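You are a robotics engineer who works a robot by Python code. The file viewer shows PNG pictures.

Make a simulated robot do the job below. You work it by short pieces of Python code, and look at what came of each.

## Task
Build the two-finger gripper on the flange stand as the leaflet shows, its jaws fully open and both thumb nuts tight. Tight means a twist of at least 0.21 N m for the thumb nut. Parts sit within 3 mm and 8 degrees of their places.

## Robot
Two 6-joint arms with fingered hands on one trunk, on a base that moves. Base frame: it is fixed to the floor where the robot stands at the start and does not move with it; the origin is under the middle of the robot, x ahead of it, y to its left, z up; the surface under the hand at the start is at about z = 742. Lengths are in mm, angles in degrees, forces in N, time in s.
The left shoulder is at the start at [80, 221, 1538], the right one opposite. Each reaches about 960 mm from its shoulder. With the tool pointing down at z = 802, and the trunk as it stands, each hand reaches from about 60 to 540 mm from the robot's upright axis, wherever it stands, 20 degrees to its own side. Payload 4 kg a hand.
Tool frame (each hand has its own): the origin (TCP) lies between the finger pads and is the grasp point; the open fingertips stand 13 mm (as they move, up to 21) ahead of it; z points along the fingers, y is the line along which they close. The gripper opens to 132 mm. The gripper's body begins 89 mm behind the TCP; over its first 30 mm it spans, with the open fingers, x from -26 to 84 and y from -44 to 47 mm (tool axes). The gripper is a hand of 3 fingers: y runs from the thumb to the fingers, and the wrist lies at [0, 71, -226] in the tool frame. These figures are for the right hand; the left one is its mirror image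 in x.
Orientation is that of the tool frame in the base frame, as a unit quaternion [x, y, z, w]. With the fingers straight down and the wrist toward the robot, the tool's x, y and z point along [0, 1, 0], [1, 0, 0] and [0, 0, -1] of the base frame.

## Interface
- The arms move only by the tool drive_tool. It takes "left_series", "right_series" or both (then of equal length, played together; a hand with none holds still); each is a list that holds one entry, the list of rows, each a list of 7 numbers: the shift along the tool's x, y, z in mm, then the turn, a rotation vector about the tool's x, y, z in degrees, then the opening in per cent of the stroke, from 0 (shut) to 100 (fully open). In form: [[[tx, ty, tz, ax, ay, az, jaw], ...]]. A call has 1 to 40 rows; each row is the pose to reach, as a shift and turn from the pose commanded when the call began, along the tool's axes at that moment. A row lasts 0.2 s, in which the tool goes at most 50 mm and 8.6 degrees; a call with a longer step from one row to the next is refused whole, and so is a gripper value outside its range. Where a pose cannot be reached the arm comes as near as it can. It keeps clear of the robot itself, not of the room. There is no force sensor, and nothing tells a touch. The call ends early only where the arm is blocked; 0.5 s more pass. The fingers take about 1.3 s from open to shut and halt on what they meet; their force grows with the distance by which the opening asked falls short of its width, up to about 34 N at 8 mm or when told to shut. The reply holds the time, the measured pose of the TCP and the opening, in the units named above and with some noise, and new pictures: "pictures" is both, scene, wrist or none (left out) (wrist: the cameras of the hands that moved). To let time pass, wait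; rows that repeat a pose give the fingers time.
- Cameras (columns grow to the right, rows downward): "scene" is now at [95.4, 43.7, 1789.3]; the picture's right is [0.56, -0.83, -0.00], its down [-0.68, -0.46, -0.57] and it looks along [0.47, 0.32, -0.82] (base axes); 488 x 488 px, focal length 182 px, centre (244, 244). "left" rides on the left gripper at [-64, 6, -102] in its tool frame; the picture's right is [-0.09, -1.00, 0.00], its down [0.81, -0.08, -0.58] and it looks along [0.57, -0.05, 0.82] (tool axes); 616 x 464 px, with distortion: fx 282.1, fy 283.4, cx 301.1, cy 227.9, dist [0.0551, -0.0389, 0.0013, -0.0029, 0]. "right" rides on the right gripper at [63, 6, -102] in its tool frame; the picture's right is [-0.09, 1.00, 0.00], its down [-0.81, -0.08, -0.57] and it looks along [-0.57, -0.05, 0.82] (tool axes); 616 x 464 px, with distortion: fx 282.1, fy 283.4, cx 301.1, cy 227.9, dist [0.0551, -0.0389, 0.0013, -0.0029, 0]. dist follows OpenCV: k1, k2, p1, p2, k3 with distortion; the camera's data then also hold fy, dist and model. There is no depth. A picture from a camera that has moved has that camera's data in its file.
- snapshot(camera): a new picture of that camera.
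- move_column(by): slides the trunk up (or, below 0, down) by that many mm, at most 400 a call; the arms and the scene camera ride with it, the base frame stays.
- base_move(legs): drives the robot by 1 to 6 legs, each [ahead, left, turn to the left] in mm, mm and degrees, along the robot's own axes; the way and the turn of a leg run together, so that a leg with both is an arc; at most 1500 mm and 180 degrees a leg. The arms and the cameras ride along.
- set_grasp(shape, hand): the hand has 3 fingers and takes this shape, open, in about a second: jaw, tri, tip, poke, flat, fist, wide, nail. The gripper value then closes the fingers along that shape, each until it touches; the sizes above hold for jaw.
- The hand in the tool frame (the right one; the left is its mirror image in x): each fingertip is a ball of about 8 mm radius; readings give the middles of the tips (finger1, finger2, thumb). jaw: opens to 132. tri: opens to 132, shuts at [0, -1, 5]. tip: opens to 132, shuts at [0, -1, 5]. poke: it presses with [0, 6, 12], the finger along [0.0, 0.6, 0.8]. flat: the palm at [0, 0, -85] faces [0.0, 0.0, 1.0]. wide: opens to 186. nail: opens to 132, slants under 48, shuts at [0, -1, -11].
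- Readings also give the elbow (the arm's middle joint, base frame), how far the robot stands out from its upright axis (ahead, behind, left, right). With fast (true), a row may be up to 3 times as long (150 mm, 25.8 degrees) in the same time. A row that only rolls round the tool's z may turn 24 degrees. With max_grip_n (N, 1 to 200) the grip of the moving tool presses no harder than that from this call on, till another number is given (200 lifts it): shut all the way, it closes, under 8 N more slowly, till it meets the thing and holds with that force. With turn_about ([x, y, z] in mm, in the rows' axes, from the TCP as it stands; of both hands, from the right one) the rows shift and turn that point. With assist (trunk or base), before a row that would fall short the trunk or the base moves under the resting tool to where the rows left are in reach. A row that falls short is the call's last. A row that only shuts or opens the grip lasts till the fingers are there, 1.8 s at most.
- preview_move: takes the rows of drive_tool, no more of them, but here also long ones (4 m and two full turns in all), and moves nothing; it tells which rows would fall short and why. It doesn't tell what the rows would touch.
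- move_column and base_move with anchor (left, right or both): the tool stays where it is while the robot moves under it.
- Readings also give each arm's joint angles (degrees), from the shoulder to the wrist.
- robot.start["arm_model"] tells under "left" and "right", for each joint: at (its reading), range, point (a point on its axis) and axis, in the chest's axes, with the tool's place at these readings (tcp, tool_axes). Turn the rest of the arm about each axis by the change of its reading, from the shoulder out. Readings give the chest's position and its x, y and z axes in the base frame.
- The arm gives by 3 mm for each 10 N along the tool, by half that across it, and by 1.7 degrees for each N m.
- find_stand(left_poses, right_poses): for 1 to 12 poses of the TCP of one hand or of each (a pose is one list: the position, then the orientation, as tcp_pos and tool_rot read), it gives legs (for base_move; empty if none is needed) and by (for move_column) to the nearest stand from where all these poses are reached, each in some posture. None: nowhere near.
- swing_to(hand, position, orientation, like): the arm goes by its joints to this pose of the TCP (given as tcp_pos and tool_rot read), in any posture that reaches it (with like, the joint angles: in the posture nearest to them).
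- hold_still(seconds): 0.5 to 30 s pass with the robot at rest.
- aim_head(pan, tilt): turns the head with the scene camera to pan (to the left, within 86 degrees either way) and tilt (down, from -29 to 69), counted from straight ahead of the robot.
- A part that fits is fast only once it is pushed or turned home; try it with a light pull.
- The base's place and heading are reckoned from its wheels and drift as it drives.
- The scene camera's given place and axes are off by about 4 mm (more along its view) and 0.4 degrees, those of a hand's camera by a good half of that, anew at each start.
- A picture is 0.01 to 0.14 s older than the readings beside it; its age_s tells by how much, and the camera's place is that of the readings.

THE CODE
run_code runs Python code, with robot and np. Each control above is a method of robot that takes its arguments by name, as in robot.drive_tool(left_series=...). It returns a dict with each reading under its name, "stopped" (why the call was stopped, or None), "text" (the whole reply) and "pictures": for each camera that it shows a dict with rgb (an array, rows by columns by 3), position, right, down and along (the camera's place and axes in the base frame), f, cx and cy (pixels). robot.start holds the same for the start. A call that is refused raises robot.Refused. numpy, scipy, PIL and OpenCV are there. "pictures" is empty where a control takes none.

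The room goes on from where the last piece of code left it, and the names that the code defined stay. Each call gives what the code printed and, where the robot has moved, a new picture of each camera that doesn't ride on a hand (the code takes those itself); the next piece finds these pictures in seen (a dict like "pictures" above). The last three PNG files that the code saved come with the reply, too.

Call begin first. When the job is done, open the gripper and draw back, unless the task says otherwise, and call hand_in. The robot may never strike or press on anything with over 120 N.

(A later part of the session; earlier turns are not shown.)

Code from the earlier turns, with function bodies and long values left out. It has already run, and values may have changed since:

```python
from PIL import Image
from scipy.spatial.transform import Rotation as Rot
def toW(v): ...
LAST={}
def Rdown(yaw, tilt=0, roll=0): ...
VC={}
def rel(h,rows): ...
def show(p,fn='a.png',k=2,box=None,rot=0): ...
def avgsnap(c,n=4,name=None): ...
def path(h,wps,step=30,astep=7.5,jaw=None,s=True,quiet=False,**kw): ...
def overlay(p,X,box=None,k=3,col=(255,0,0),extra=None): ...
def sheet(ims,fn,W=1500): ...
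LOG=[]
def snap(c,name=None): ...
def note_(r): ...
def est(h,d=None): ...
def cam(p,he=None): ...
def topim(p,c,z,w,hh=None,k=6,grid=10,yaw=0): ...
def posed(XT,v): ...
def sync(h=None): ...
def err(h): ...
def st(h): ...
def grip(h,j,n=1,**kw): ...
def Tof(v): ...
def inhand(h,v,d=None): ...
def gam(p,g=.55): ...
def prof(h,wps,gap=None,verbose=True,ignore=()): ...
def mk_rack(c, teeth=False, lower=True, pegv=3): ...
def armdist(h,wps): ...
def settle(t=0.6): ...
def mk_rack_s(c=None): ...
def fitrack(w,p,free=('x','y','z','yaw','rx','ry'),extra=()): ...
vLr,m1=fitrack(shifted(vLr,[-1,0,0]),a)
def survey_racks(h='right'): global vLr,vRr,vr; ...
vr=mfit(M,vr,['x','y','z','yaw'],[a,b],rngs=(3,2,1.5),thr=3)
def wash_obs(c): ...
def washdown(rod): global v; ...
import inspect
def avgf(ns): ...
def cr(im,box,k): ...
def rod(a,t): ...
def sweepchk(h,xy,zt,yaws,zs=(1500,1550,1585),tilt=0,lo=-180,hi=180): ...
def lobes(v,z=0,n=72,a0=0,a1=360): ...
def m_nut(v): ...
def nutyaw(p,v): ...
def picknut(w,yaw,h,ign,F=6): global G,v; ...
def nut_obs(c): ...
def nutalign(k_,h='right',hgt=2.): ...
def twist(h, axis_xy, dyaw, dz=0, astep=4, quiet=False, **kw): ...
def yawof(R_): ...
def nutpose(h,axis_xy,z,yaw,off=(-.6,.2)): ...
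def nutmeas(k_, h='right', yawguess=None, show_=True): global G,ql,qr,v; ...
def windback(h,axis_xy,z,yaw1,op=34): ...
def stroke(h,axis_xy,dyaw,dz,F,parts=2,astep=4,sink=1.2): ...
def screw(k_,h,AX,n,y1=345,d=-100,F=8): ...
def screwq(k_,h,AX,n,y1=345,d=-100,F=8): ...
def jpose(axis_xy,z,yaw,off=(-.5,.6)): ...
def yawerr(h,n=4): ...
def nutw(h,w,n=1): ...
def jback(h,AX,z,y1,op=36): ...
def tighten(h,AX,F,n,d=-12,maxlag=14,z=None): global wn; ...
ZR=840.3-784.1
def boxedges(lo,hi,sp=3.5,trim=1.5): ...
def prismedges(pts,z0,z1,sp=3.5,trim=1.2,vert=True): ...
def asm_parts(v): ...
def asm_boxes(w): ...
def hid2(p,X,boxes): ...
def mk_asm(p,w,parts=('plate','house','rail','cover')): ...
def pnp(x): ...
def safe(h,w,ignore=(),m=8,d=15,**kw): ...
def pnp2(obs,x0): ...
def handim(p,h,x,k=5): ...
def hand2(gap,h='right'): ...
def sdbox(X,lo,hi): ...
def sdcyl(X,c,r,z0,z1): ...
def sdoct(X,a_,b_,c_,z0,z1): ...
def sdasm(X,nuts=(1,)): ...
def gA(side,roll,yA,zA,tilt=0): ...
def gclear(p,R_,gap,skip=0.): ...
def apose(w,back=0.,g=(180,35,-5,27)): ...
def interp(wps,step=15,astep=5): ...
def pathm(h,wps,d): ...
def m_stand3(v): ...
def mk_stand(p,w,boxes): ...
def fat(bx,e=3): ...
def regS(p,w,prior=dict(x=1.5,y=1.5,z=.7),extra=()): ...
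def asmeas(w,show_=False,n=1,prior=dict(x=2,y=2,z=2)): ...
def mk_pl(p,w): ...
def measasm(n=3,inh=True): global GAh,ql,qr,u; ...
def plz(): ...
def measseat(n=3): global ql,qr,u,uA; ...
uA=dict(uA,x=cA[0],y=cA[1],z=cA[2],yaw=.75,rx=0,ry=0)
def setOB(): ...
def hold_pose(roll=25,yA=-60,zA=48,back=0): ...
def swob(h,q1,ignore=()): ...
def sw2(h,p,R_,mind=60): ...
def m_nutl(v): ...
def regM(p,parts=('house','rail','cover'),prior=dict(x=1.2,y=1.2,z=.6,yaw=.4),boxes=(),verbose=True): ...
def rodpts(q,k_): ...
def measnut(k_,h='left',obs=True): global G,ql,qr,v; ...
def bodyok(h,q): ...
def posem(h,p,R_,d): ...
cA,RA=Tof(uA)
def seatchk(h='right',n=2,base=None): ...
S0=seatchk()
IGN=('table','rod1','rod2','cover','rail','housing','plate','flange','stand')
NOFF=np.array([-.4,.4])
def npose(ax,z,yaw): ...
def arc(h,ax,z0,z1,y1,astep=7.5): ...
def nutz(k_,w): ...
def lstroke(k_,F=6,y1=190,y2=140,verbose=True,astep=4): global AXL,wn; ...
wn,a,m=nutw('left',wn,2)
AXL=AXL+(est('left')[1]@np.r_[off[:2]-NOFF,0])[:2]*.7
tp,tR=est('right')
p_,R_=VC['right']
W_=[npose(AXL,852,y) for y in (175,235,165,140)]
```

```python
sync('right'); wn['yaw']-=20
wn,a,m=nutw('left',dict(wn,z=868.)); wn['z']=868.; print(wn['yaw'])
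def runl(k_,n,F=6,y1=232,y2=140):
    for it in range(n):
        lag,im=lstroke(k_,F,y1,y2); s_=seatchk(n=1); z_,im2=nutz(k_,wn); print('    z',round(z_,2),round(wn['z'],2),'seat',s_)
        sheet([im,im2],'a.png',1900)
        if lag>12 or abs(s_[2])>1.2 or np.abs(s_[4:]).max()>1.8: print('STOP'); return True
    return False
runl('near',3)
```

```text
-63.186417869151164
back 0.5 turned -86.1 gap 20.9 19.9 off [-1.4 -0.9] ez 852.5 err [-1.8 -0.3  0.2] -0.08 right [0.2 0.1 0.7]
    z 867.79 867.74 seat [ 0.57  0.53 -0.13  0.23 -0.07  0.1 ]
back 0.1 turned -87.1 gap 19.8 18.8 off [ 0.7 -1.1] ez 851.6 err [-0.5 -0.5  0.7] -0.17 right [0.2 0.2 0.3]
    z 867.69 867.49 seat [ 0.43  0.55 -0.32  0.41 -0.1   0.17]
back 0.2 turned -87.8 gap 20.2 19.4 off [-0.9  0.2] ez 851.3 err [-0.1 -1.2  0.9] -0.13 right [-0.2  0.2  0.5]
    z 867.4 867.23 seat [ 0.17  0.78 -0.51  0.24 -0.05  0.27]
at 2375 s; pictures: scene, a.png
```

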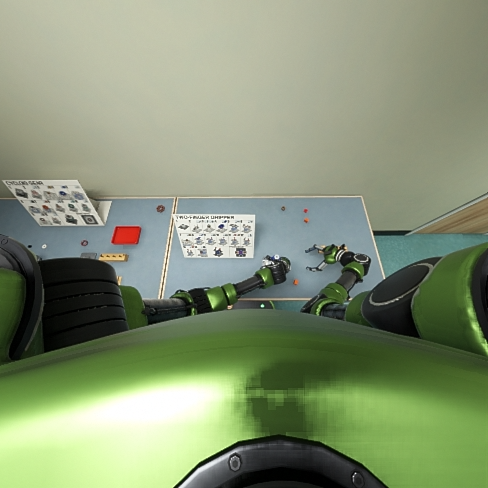

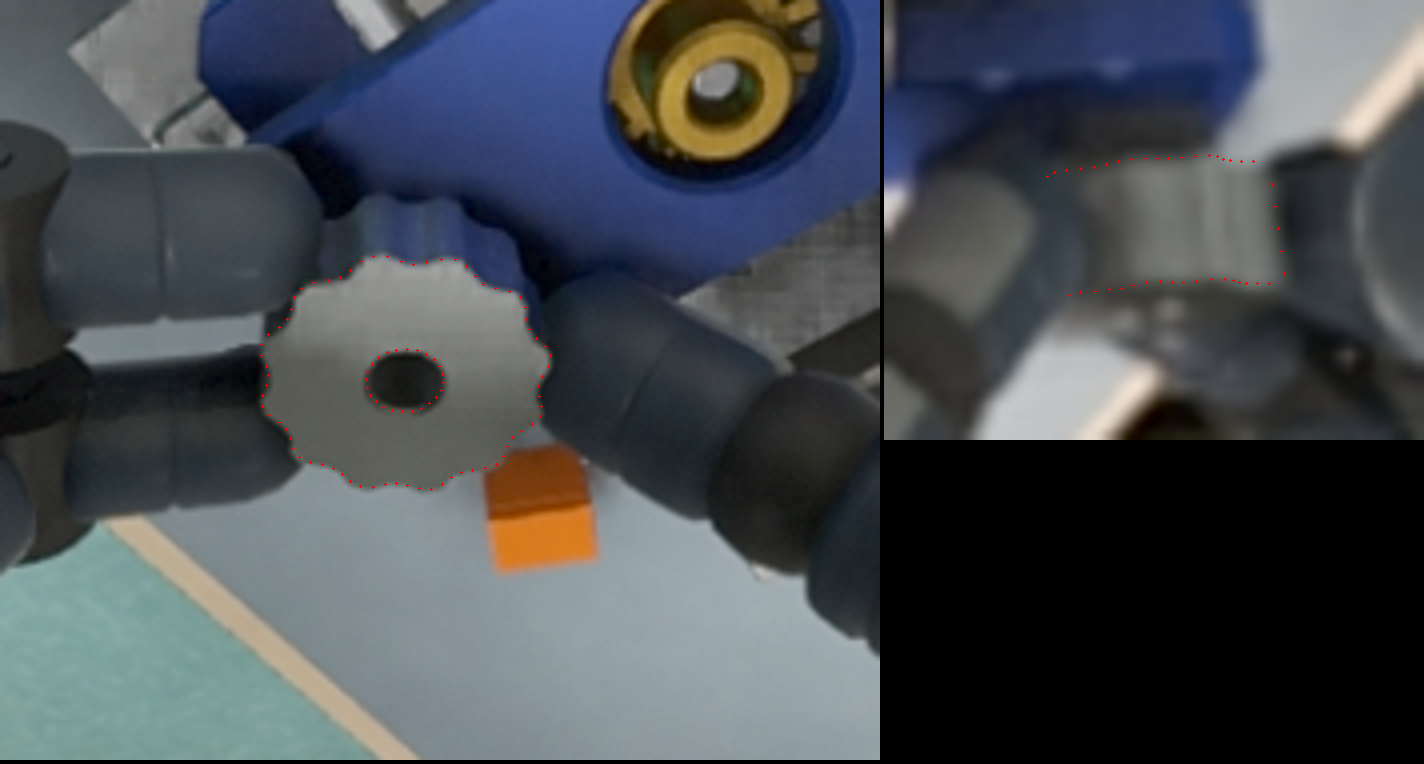

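```python
print(runl('near',8))
```

```text
back -0.2 turned -88.2 gap 20.2 20.0 off [-0.2  0.1] ez 850.8 err [-0.4 -1.1  0.4] 0.13 right [ 0.3 -0.3  0.5]
    z 866.98 866.98 seat [ 0.13  0.47 -0.09  0.56 -0.05  0.22]
back -0.2 turned -89.5 gap 20.0 18.9 off [-0.7  1.2] ez 852.0 err [-0.7 -0.7  0.4] -0.06 right [ 0.2 -0.3  0.5]
    z 867.06 866.72 seat [-0.2   0.44 -0.2   0.31 -0.07  0.16]
back -0.1 turned -89.6 gap 19.3 18.7 off [-0.7 -0.2] ez 851.1 err [-0.1 -2.   1.2] -0.03 right [ 0.  -0.4  0.6]
    z 866.58 866.47 seat [-0.17  0.52 -0.4   0.21 -0.15  0.26]
back -0.2 turned -88.9 gap 19.6 19.6 off [-0.7  0.8] ez 851.6 err [-1.  -1.4  1. ] -0.1 right [0.  0.2 0.5]
    z 866.4 866.21 seat [-0.19  0.63 -0.38  0.11 -0.03  0.31]
back 0.0 turned -89.9 gap 19.5 18.9 off [-0.6  0.1] ez 851.6 err [ 0.3 -1.3  1. ] -0.16 right [ 0.3 -0.4  0.5]
    z 866.15 865.96 seat [ 0.29  0.24 -0.28 -0.22 -0.03  0.21]
back 0.3 turned -89.8 gap 20.0 20.0 off [ 0.2 -0.3] ez 850.6 err [-0.1 -1.5  1.1] -0.11 right [ 0.3 -0.2  0.6]
    z 865.88 865.7 seat [ 0.36  0.44 -0.12 -0.14  0.    0.28]
back -0.2 turned -89.8 gap 19.8 18.6 off [0.1 0.5] ez 850.1 err [-0.5 -0.9  0.3] 0.04 right [-0.   0.3  0.5]
    z 865.69 865.44 seat [ 0.3   0.63 -0.38 -0.09  0.03  0.35]
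back -0.1 turned -88.5 gap 20.3 20.5 off [-0.9 -0.2] ez 850.8 err [-0.7 -1.2  0.5] -0.03 right [ 0.3 -0.2  0.6]
    z 865.35 865.19 seat [ 0.4   0.51 -0.17 -0.14  0.02  0.24]
False
at 2496 s; pictures: scene, a.png
```

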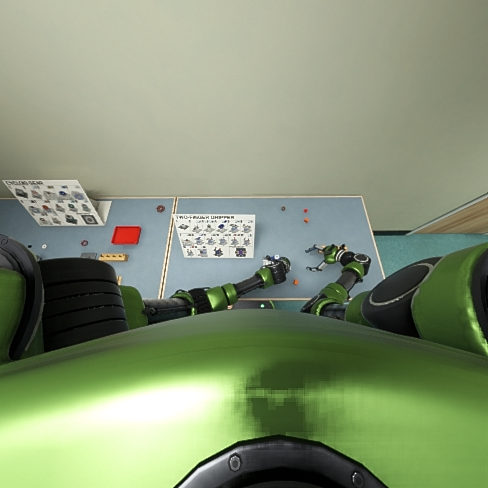

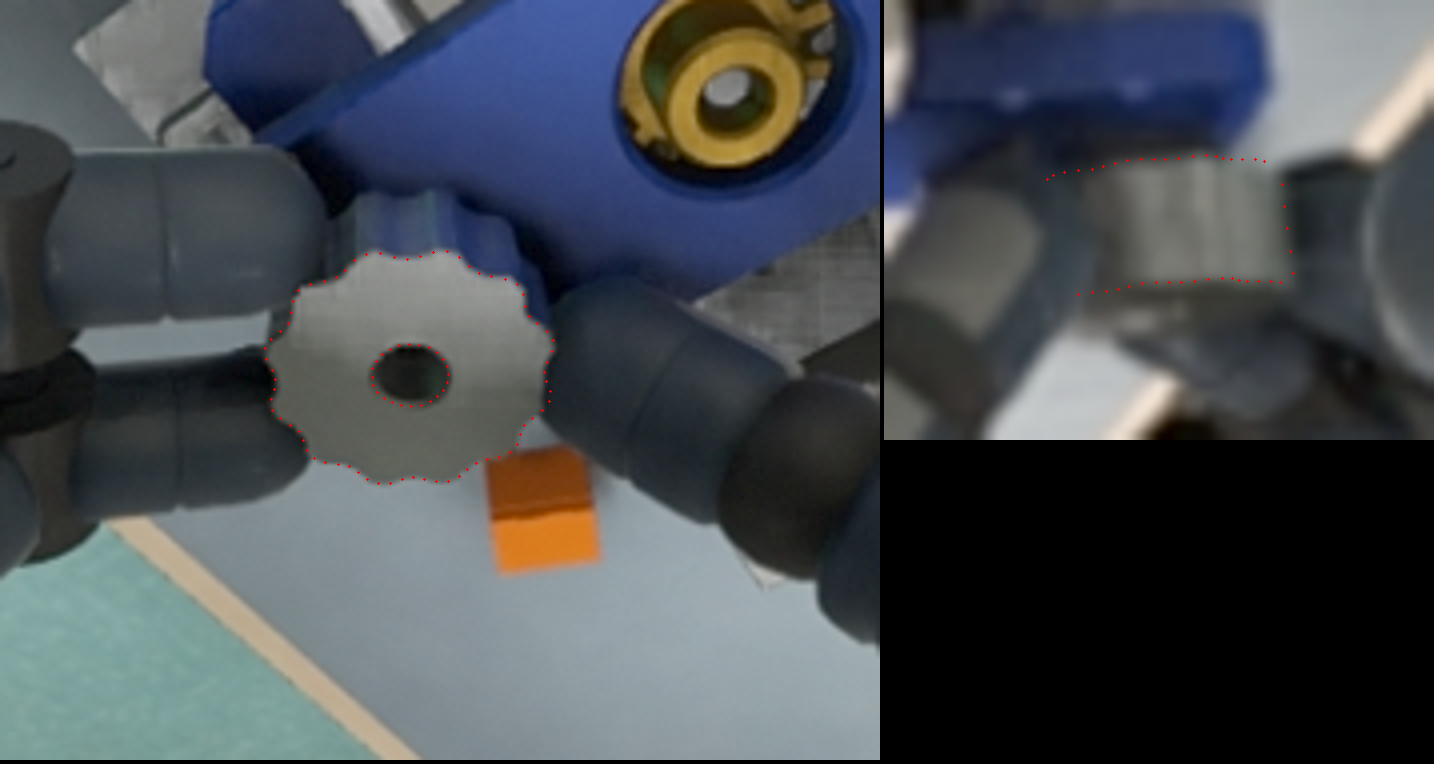

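```python
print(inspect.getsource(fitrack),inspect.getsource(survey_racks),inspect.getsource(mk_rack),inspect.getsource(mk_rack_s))
grip('left',34/1.32); arc('left',AXL,851,851.5,180); path('left',[npose(AXL,870,180),npose(AXL+[38,0],905,180)],s=False,step=8); settle(.6)
a=cam(avgsnap('right',3)); b=cam(avgsnap('left',3)); qa,qb=regM(a),regM(b)
sheet([topim(gam(qb,.8),cA[:2]+[0,45],841,35,35,k=12,grid=5,yaw=.3),topim(gam(qa,.8),cA[:2]+[0,-45],841,35,35,k=12,grid=5,yaw=.3)],'a.png',1900)
```

```text
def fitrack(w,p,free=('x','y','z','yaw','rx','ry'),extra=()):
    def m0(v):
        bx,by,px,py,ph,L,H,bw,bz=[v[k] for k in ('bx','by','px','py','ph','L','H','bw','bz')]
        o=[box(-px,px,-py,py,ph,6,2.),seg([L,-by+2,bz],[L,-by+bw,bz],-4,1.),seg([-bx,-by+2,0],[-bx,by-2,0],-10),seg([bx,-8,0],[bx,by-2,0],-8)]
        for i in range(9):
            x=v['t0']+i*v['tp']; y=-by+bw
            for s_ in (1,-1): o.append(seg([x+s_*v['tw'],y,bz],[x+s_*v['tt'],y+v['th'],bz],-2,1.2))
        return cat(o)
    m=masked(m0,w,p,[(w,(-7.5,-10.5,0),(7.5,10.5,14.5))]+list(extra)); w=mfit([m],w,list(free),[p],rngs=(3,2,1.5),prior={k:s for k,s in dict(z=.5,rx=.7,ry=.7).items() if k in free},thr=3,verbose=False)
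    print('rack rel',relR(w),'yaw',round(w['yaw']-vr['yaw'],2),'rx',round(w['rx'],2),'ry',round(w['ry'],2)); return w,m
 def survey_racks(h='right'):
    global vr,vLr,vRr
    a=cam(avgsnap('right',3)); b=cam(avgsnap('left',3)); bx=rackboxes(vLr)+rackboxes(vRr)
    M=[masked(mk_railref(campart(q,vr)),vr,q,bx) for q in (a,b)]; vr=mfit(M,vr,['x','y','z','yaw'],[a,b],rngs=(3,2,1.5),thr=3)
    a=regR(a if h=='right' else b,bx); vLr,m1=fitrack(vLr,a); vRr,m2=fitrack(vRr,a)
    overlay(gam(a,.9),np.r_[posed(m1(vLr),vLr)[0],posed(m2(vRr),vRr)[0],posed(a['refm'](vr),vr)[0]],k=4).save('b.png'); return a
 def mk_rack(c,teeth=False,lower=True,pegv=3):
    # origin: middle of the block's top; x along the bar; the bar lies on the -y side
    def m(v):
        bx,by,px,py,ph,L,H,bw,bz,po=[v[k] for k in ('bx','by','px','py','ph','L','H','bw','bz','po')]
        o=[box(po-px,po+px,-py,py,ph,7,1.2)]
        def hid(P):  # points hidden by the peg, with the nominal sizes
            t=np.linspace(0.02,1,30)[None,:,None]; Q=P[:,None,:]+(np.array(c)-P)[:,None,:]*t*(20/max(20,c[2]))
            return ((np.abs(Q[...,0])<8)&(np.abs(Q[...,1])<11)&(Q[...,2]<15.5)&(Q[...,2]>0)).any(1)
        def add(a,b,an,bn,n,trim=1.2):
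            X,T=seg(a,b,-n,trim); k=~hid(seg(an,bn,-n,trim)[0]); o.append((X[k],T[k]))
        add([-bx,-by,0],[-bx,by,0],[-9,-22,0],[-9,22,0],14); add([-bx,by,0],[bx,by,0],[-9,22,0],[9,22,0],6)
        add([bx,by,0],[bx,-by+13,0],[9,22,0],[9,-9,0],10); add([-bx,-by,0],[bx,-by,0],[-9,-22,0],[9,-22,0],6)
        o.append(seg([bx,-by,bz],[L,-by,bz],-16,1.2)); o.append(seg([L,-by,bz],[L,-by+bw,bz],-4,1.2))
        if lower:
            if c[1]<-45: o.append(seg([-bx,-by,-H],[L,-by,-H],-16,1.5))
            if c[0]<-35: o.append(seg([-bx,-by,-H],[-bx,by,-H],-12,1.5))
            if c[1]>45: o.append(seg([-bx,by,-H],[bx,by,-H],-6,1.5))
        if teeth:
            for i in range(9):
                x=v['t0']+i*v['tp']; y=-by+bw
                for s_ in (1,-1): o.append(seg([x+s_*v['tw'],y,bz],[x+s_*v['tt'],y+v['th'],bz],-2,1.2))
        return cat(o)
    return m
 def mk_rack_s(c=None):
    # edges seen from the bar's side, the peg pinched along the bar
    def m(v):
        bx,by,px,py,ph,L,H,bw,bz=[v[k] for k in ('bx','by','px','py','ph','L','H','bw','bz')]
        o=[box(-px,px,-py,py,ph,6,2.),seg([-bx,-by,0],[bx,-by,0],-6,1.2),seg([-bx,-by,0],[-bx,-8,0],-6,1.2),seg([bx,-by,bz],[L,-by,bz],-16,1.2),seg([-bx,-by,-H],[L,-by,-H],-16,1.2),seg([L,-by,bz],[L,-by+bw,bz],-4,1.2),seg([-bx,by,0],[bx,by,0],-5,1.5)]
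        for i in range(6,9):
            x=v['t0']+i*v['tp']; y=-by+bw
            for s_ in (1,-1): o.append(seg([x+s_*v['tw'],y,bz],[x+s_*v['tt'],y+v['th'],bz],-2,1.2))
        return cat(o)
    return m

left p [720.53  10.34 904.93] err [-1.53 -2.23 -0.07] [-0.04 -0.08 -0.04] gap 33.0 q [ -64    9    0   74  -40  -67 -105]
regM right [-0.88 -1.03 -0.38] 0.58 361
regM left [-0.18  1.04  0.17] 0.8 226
at 2502 s; pictures: scene, a.png
```

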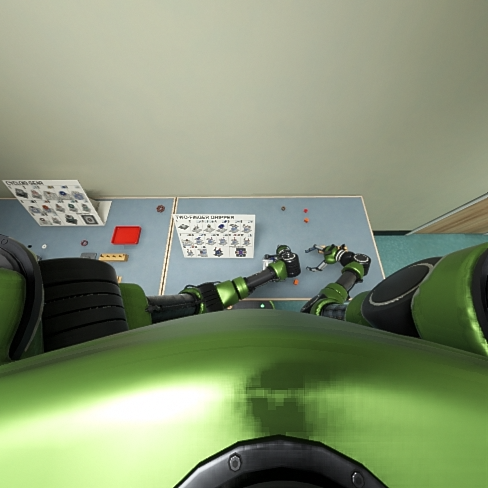

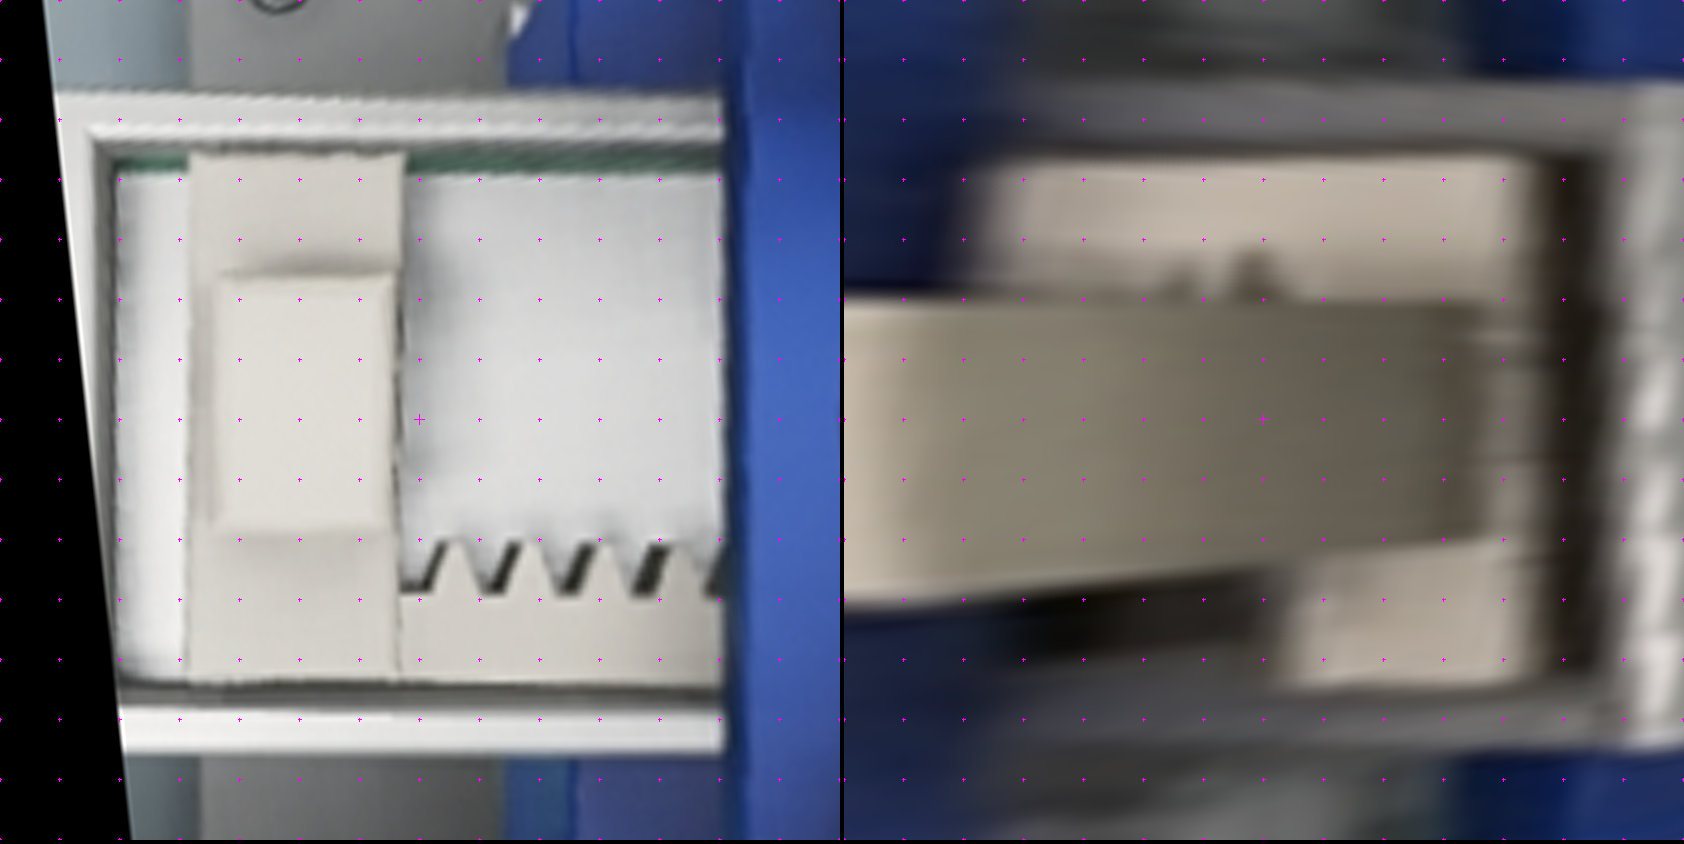

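```python
def railv(w=None): w=w or uA; return dict(vr,x=w['x'],y=w['y'],z=w['z']+ZR,yaw=w['yaw'],rx=0,ry=0)
def rackv(side,y):
    c=cA+RA@[0,side*y,ZR+.7]; return dict(vLr,x=c[0],y=c[1],z=c[2],yaw=uA['yaw']-90*side,rx=0,ry=0)
uA['yaw']=.1; cA,RA=Tof(uA); vr=railv(); ROD={'far':(cA+RA@[38,0,0])[:2],'near':(cA+RA@[-38,0,0])[:2]}
qb=regM(b); vLr,m1=fitrack(rackv(1,55.4),qb); im1=overlay(gam(qb,.8),posed(m1(vLr),vLr)[0],k=5)
safe('left',[npose(cA[:2]+[0,-45],915,180)],step=12,d=25); settle(.6); b=cam(avgsnap('left',3)); qb=regM(b)
vRr,m2=fitrack(rackv(-1,55.6),qb); sheet([im1,overlay(gam(qb,.8),posed(m2(vRr),vRr)[0],k=6)],'a.png',1900)
topim(gam(qb,.8),cA[:2],841,80,35,k=10,grid=5).save('b.png')
```

```text
regM left [-0.3   1.06  0.22] 0.47 227
rack rel [ 0.21 55.54  0.72] yaw -90.8 rx -0.14 ry 0.17
margin 40.9 leaflet 152 obst 23 j6 67 q [ -66.   15.    0.   66.  -40.  -68. -103.]
armdist 30
left p [720.56 -32.74 914.21] err [ 0.07  0.76 -0.79] [ 0.07 -0.11  0.01] gap 33.0 q [ -67   15    0   66  -40  -68 -102]
regM left [-0.77  0.5   0.48] 0.18 186
rack rel [ -0.74 -56.76   0.63] yaw 90.49 rx 0.02 ry 0.1
at 2504 s; pictures: scene, a.png, b.png
```

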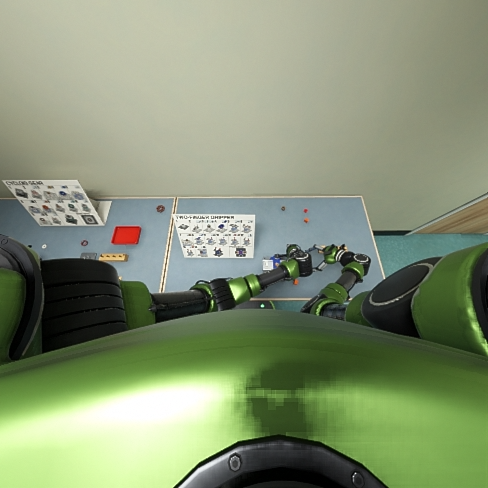

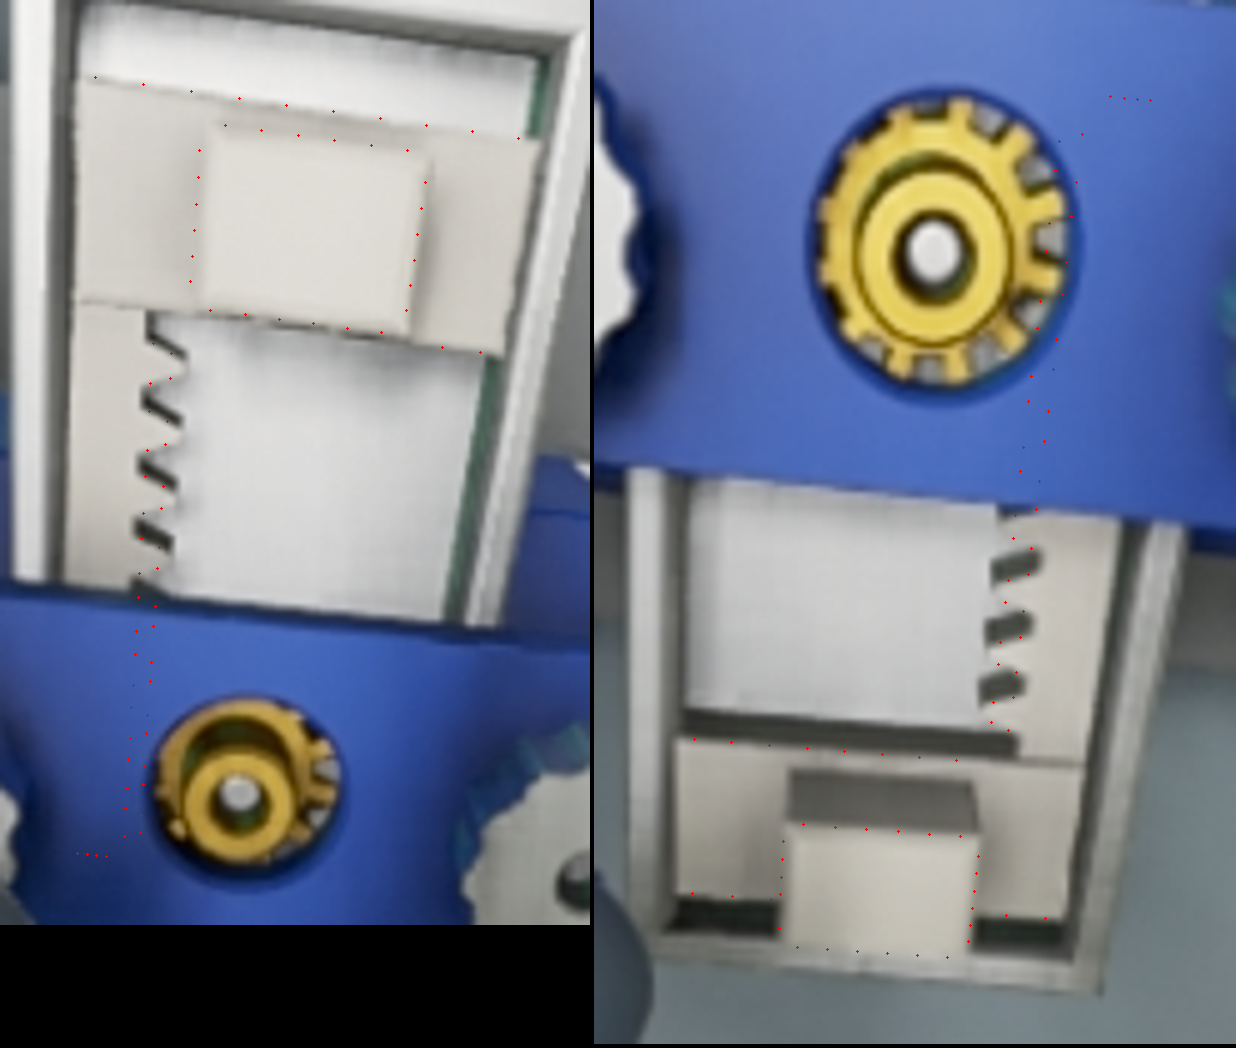

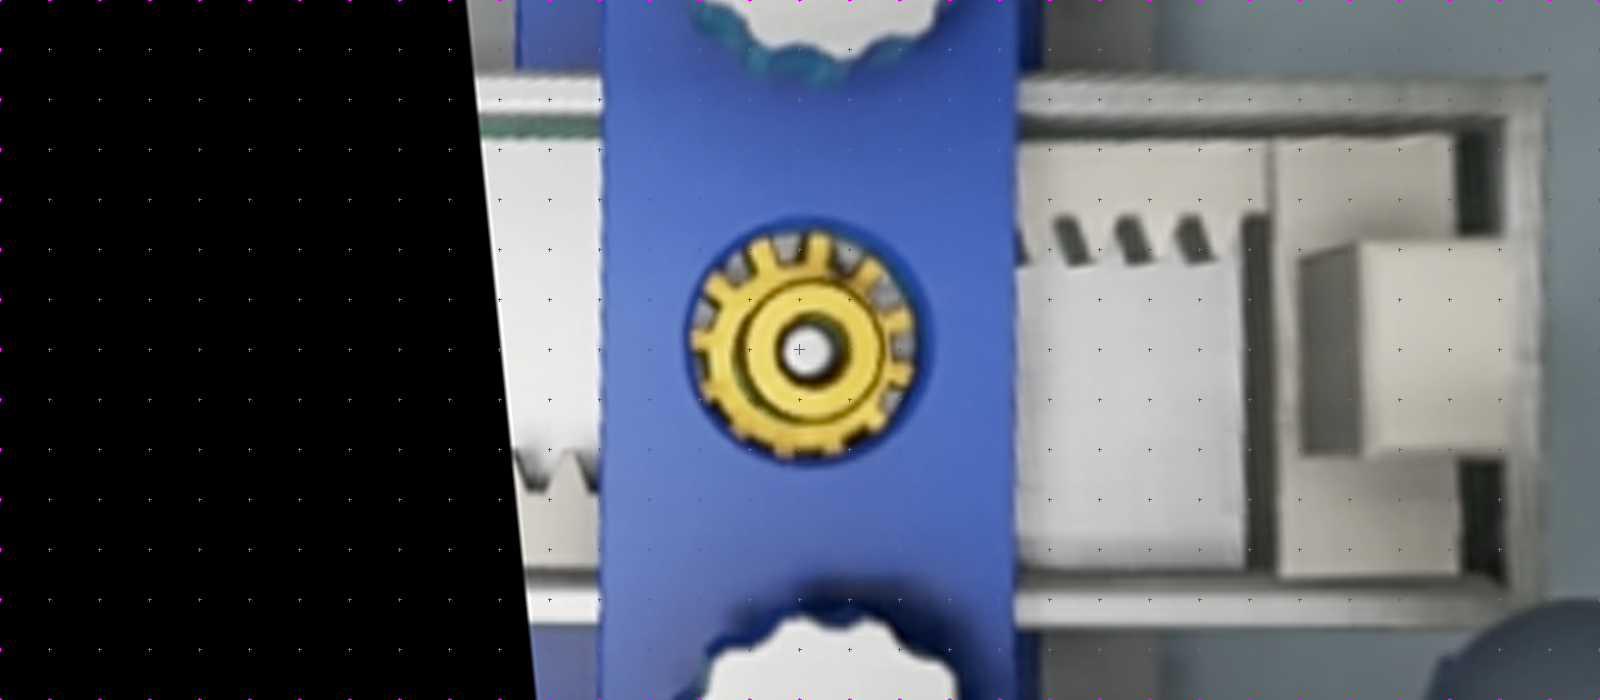

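```python
def ltrack(k_,F=6,y1=232,y2=140,d=-11.5,maxlag=13,zmin=850.2,verbose=True,stall=2):
    global wn,AXL
    h='left'; z=max(zmin,wn['z']-16.3); zk=wn['z']
    grip(h,34/1.32); arc(h,AXL,z+.6,z+.6,y1); path(h,[npose(AXL,z,y1)],s=False,quiet=True); settle(.5)
    y_=wn['yaw']; wn,a,m=nutw(h,wn); wn['z']=zk; off=inhand(h,wn)[0]; dd=(est(h)[1]@np.r_[off[:2]-NOFF,0])[:2]; assert np.hypot(*dd)<3.5,('off',off)
    AXL=AXL+.5*dd; n0=wn['yaw']; ez=est(h)[0][2]; assert ez>848.8,('low',ez)
    path(h,[npose(AXL,z,y1)],s=False,quiet=True); grip(h,0,max_grip_n=F); path(h,[npose(AXL,z-.7,y1)],s=False,quiet=True); e0=yawerr(h,1); g=LAST[h+'_finger_gap']
    print('start nut',round(n0,1),'moved since',round(n0-y_,1),'off',off[:2].round(1),'ez',ez.round(1),'gap',g,'err',e0.round(2))
    assert 11<g<24.5 and np.hypot(*e0[:2])<3.5,('closing',g,e0)
    n=int(round((y2-y1)/d)); slow=0; res=False
    for i in range(1,n+1):
        arc(h,AXL,z-.7,z-.7,y1+d*i,3); e=yawerr(h,1); yp=wn['yaw']; wn,a,m=nutw(h,dict(wn,yaw=yp+d/2)); wn['z']=zk+(wn['yaw']-n0)/360; tips=np.array(LAST[h+'_fingertips'])
        lag=wn['yaw']-n0-d*i; slow=slow+1 if (wn['yaw']-yp)>.45*d and i>1 else 0
        if verbose or slow: print('  hand',d*i,'nut',round(wn['yaw']-n0,1),'err',e.round(2),tips[:,1].tolist(),'xy',round(wn['x'],1),round(wn['y'],1))
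        if np.hypot(*e[:2])>3.5 or tips[:2,1].min()<7 or tips[2,1]>-11: print('GUARD'); res=True; break
        if slow>=stall or lag>maxlag+8: res=True; break
    e1=yawerr(h,3); n1=wn['yaw']; im=overlay(gam(a,.7),posed(m(wn),wn)[0],k=4,box=(200,140,420,330)); s1=seatchk(n=1)
    grip(h,34/1.32); e2=yawerr(h,3); wn2,a,m=nutw(h,wn); wn['yaw']=wn2['yaw']
    print('turned',round(wn['yaw']-n0,1),'spring-back',(e1-e2).round(2),'-> torque',round((e1-e2)[5]/1.7,3),'nut back',round(wn['yaw']-n1,1),'seat',s1,seatchk(n=1))
    sheet([im,nutz(k_,wn)[1]],'a.png',1900); return res
AXL=ROD['near']+(AXL-np.array([682.,11.4])); print(AXL)
safe('left',[npose(AXL,900,180),npose(AXL,872,180)],ignore=IGN,step=10,d=25); settle(.5)
zk=wn['z']; wn,a,m=nutw('left',dict(wn,x=ROD['near'][0],y=ROD['near'][1]),2); wn['z']=zk; off=inhand('left',wn)[0]; print(off,err('left')); AXL=AXL+(est('left')[1]@np.r_[off[:2]-NOFF,0])[:2]*.8
for z_ in (862,855,851):
    path('left',[npose(AXL,z_,180)],s=False,step=3,quiet=True); settle(.5); e,_=err('left'); assert np.linalg.norm(e)<3,e
for it in range(2):
    if ltrack('near',6,verbose=False): break
```

```text
[683.37  13.4 ]
margin 38.9 leaflet 153 obst 45 j6 66 q [-68.   8.   0.  69. -42. -66. -98.]
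armdist 31
left p [683.66  12.85 872.7 ] err [-0.3  -0.15  0.7 ] [-0.02  0.43  0.01] gap 33.0 q [-68   8   0  69 -41 -66 -98]
[0.68 1.38 7.46] (array([-0.24, -0.25,  0.66]), array([-0.01,  0.44,  0.01]))
start nut -1038.2 moved since -0.3 off [0.  1.2] ez 850.3 gap 19.8 err [-0.32  1.18  0.28  0.3   0.18 -0.06]
turned -90.0 spring-back [ 0.12 -0.01 -0.96  0.07 -0.06  0.11] -> torque 0.066 nut back -0.4 seat [-0.1   0.8  -0.37 -0.35  0.1   0.32] [-0.08  0.54 -0.4  -0.23 -0.11  0.28]
start nut -1127.9 moved since 0.4 off [-1.2  0.8] ez 851.6 gap 19.5 err [ 0.36 -0.26  1.5   0.06  0.38 -0.11]
turned -91.8 spring-back [-0.55 -0.8  -0.65 -0.07  0.06  0.09] -> torque 0.053 nut back -0.4 seat [-0.05  0.67 -0.02 -0.19 -0.    0.22] [-0.01  0.57 -0.42 -0.23 -0.08  0.29]
at 2560 s; pictures: scene, a.png
```

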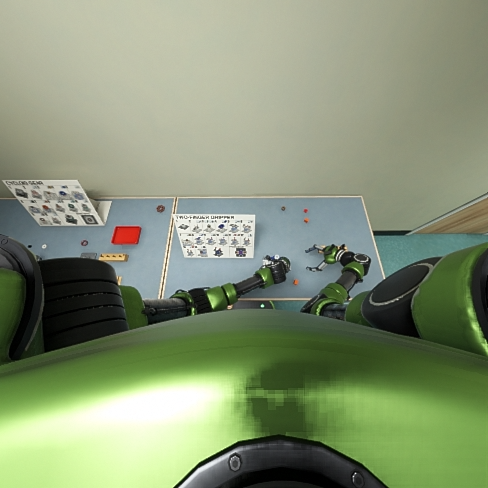

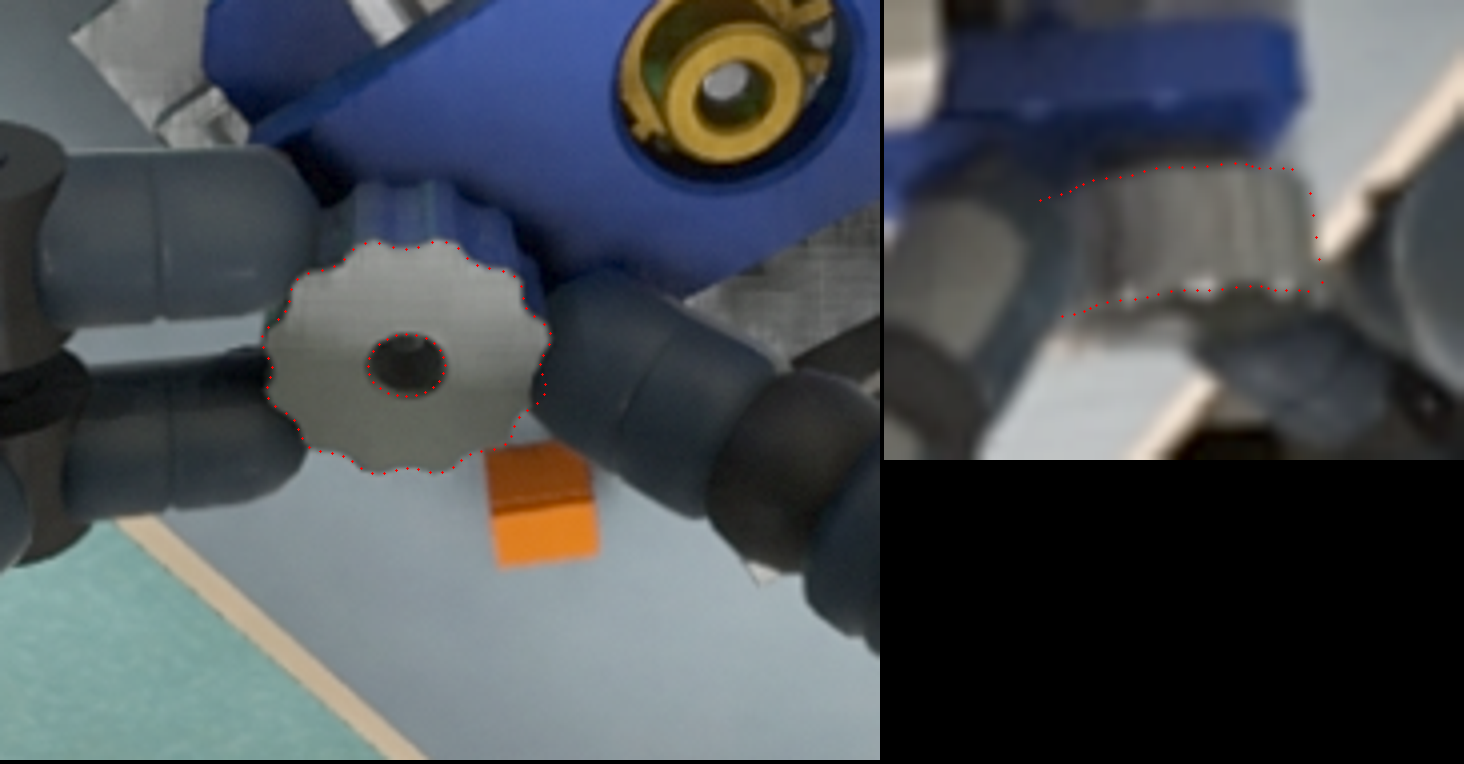

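```python
for it in range(5):
    if ltrack('near',6,verbose=False): break
print(wn['z'],nutz('near',wn)[0])
```

```text
start nut -1219.1 moved since 0.5 off [-0.4  0.9] ez 851.3 gap 19.9 err [ 0.08 -0.54  1.84 -0.11  0.22 -0.01]
turned -90.5 spring-back [-0.16 -0.42 -0.07  0.01  0.03  0.  ] -> torque 0.003 nut back -0.1 seat [-0.11  0.59 -0.31 -0.25  0.04  0.26] [-0.02  0.51 -0.35 -0.24 -0.06  0.26]
start nut -1309.5 moved since 0.2 off [-0.7  0.6] ez 852.2 gap 19.8 err [ 0.68  0.52  1.18  0.28  0.14 -0.02]
turned -83.6 spring-back [-0.15 -0.45 -0.02 -0.01  0.15  0.26] -> torque 0.151 nut back 0.6 seat [-0.11  0.6  -0.43 -0.25 -0.03  0.25] [-0.06  0.54 -0.33 -0.23 -0.06  0.21]
start nut -1392.9 moved since 0.2 off [-0.  -0.2] ez 851.4 gap 21.0 err [-0.51 -0.2   1.31 -0.02  0.35 -0.21]
  hand -23.0 nut -2.1 err [-0.23 -1.68  1.45 -0.23  0.39  0.05] [19.2, 16.9, -20.2] xy 681.6 11.1
  hand -34.5 nut -2.8 err [-0.82  0.62  0.88  0.36  0.07  0.06] [19.2, 17.4, -20.2] xy 681.3 12.3
turned -2.2 spring-back [-0.45  0.79 -0.27  0.07  0.04  0.  ] -> torque 0.002 nut back 0.6 seat [ 0.08  0.39 -0.12 -0.34  0.04  0.2 ] [-0.16  0.6  -0.34 -0.37 -0.03  0.22]
864.1931038896399 864.4810682065895
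at 2628 s; pictures: scene, a.png
```

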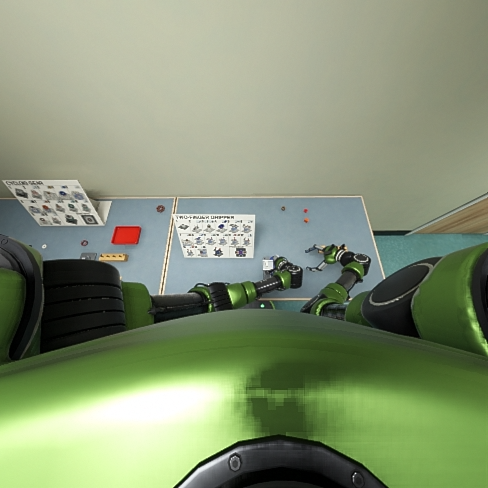

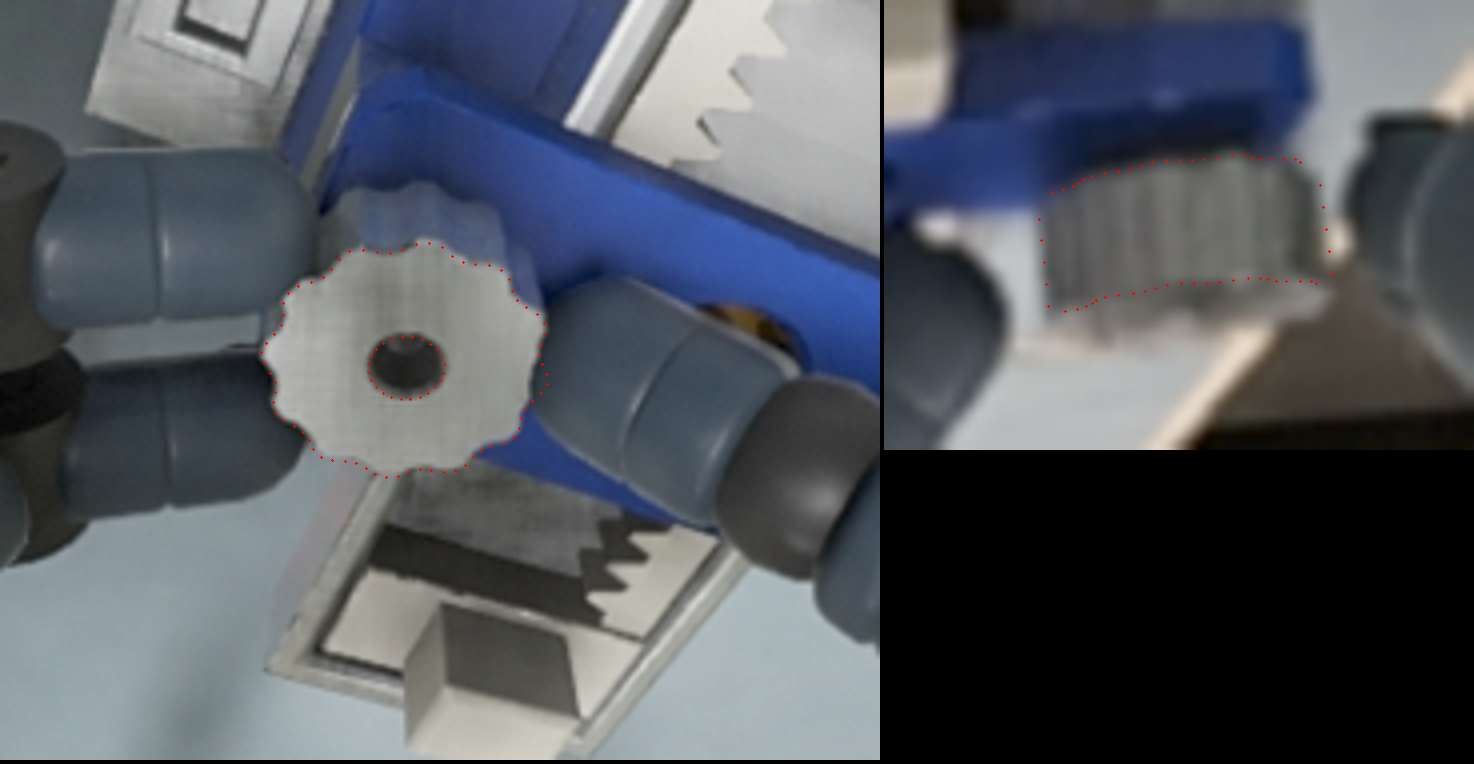

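```python
def ltight(k_,F,y1=205,n=6,d=-5,ask=13.,z=850.0,maxd=2.2):
    global wn,AXL
    h='left'; zk=wn['z']
    grip(h,34/1.32); arc(h,AXL,z+.6,z+.6,y1); path(h,[npose(AXL,z,y1)],s=False,quiet=True); settle(.5)
    y_=wn['yaw']; wn,a,m=nutw(h,wn,2); wn['z']=zk; off=inhand(h,wn)[0]; dd=(est(h)[1]@np.r_[off[:2]-NOFF,0])[:2]; assert np.hypot(*dd)<3.5,('off',off)
    AXL=AXL+.6*dd; n0=wn['yaw']; xy0=np.array([wn['x'],wn['y']]); z+=np.clip(z-est(h)[0][2],-1.2,1.2)*.7
    path(h,[npose(AXL,z,y1)],s=False,quiet=True); eo=yawerr(h,1); ez=est(h)[0][2]; assert ez>848.7,('low',ez)
    grip(h,ask/1.32,max_grip_n=F); e0=yawerr(h,1); g=LAST[h+'_finger_gap']
    print('F',F,'nut',round(n0,1),'since',round(n0-y_,1),'off',off[:2].round(1),'ez',ez.round(1),'gap',g,'open',eo.round(2),'shut',e0.round(2))
    assert 11<g<24.5 and np.hypot(*e0[:2])<3.5,('closing',g,e0); T=[]
    for i in range(1,n+1):
        arc(h,AXL,z-.5,z-.5,y1+d*i,abs(d)); e=np.r_[err(h)]; yp=wn['yaw']; wn,a,m=nutw(h,dict(wn,yaw=yp+d/3)); wn['z']=zk; tips=np.array(LAST[h+'_fingertips']); dxy=np.array([wn['x'],wn['y']])-xy0; T.append(e[5]-eo[5])
        print('  hand',d*i,'nut',round(wn['yaw']-n0,1),'twist',round(T[-1],2),'err',e[:3].round(1),tips[:,:2].tolist(),'moved',dxy.round(1))
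        if np.hypot(*e[:2])>3.5 or np.hypot(*dxy)>maxd or T[-1]>.9: print('GUARD'); break
    e1=np.r_[err(h)]; n1=wn['yaw']; im=overlay(gam(a,.7),posed(m(wn),wn)[0],k=4,box=(200,140,420,330))
    grip(h,34/1.32); e2=yawerr(h,2); wn2,a,m=nutw(h,wn,2); wn['yaw']=wn2['yaw']
    print('turned',round(wn['yaw']-n0,1),'now',round(wn['yaw'],1),'spring-back',(e1-e2).round(2),'seat',seatchk(n=1))
    sheet([im,nutz(k_,wn)[1]],'a.png',1900)
ltight('near',10)
```

```text
F 10 nut -1395.4 since -0.3 off [0.7 0.8] ez 849.4 gap 20.6 open [-0.5   0.76  0.24  0.35  0.2   0.04] shut [-0.23  1.    0.14  0.4   0.25 -0.03]
  hand -5 nut -0.6 twist 0.14 err [0.3 0.4 0.7] [[-12.0, 16.9], [12.2, 17.3], [0.7, -19.6]] moved [0.  0.3]
  hand -10 nut -5.1 twist 0.06 err [0.5 1.5 0.4] [[-12.0, 16.9], [12.2, 17.3], [0.7, -19.6]] moved [0.2 1.4]
  hand -15 nut -9.0 twist 0.14 err [0.3 0.3 0.8] [[-12.0, 16.9], [12.2, 17.3], [0.7, -19.6]] moved [0.1 0.2]
  hand -20 nut -13.2 twist 0.33 err [0.5 0.7 0.8] [[-12.0, 16.9], [12.2, 17.3], [0.0, -19.4]] moved [0.3 0.7]
  hand -25 nut -17.9 twist 0.04 err [ 0.5 -0.3  1.4] [[-12.0, 16.9], [12.2, 17.3], [0.0, -19.4]] moved [ 0.1 -0.3]
  hand -30 nut -21.9 twist 0.37 err [0.1 0.5 0.7] [[-12.0, 16.9], [12.2, 17.3], [0.0, -19.4]] moved [-0.4  0.5]
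turned -21.2 now -1416.5 spring-back [ 0.18 -0.02  0.07  0.04  0.05  0.42] seat [-0.14  0.7  -0.44 -0.39 -0.04  0.12]
at 2640 s; pictures: scene, a.png
```

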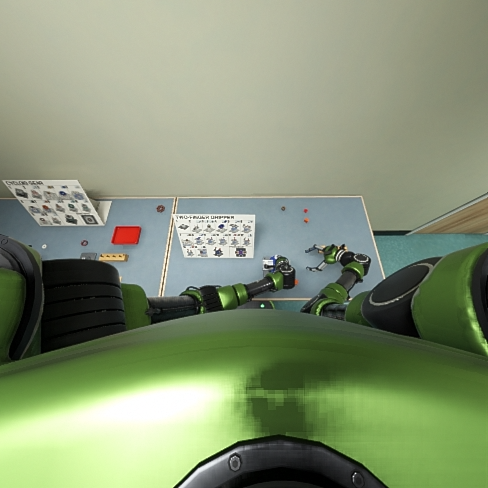

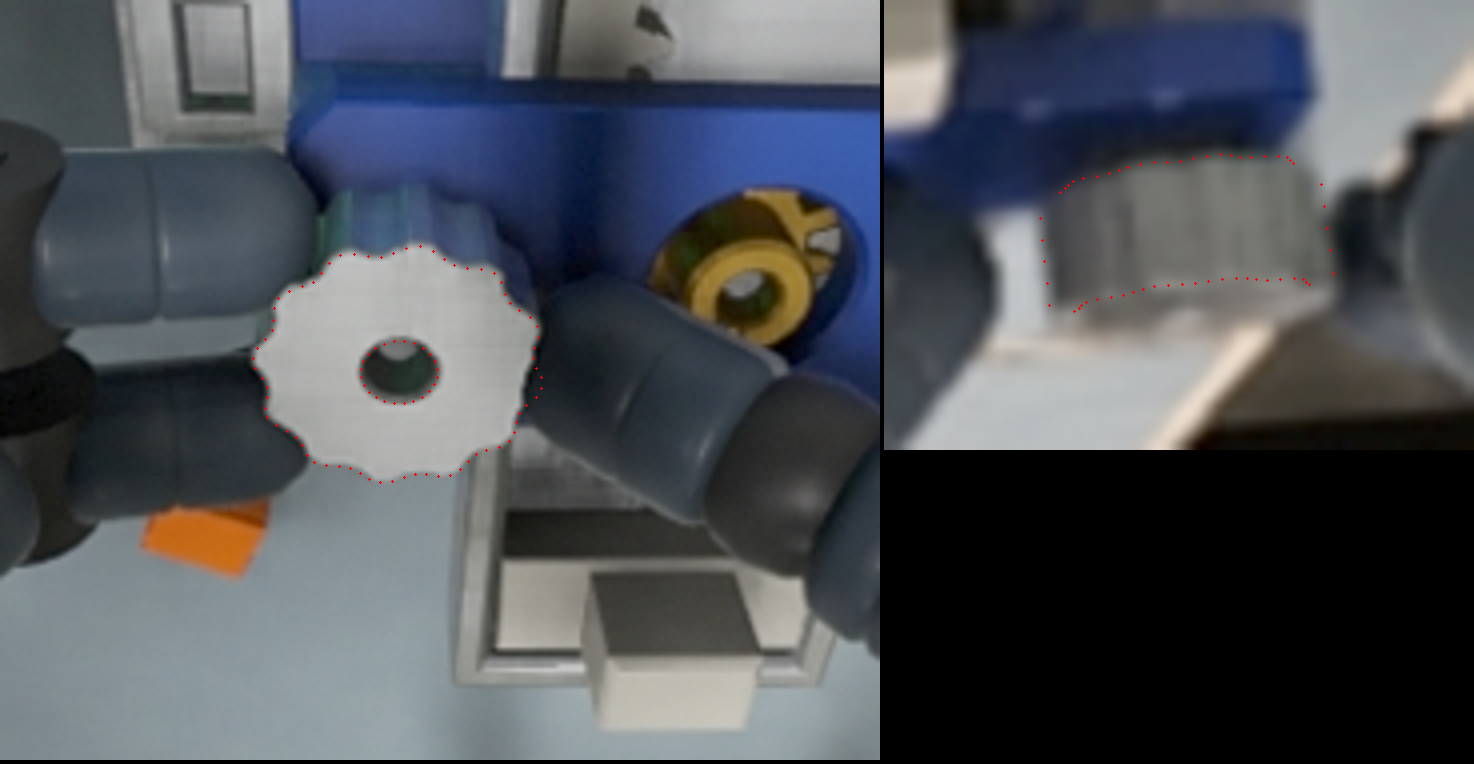

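```python
ltight('near',10,n=6)
```

```text
F 10 nut -1416.4 since 0.2 off [-0.6  0.7] ez 849.8 gap 20.8 open [-0.22  0.54  0.61 -0.04  0.27 -0.38] shut [ 0.41  0.81  0.41 -0.14  0.35 -0.17]
  hand -5 nut -0.5 twist 0.65 err [0.7 0.9 0.6] [[-12.0, 18.5], [11.8, 17.0], [0.4, -19.5]] moved [0.1 1. ]
  hand -10 nut -0.9 twist 0.64 err [ 0.8 -0.2  0.3] [[-12.0, 18.5], [11.3, 17.6], [0.4, -19.5]] moved [0.2 0.8]
  hand -15 nut -0.9 twist 0.69 err [ 0.8 -1.2  0.5] [[-12.2, 18.6], [11.6, 16.0], [0.0, -17.8]] moved [0.  0.3]
  hand -20 nut -1.3 twist 0.62 err [ 0.9 -0.5 -0.1] [[-12.2, 18.6], [11.6, 16.0], [0.0, -17.8]] moved [0.1 1.4]
  hand -25 nut -1.7 twist 0.71 err [ 1.1 -1.1  0.8] [[-12.2, 18.6], [12.3, 16.9], [0.0, -17.8]] moved [ 0.3 -0. ]
  hand -30 nut -2.4 twist 0.52 err [1.6 0.5 0.4] [[-12.2, 18.6], [11.6, 17.1], [0.0, -17.8]] moved [0.6 1.1]
turned -1.8 now -1418.2 spring-back [ 0.82  0.25 -0.6  -0.04 -0.03  0.29] seat [-0.1   0.56 -0.23 -0.42  0.01  0.09]
at 2652 s; pictures: scene, a.png
```

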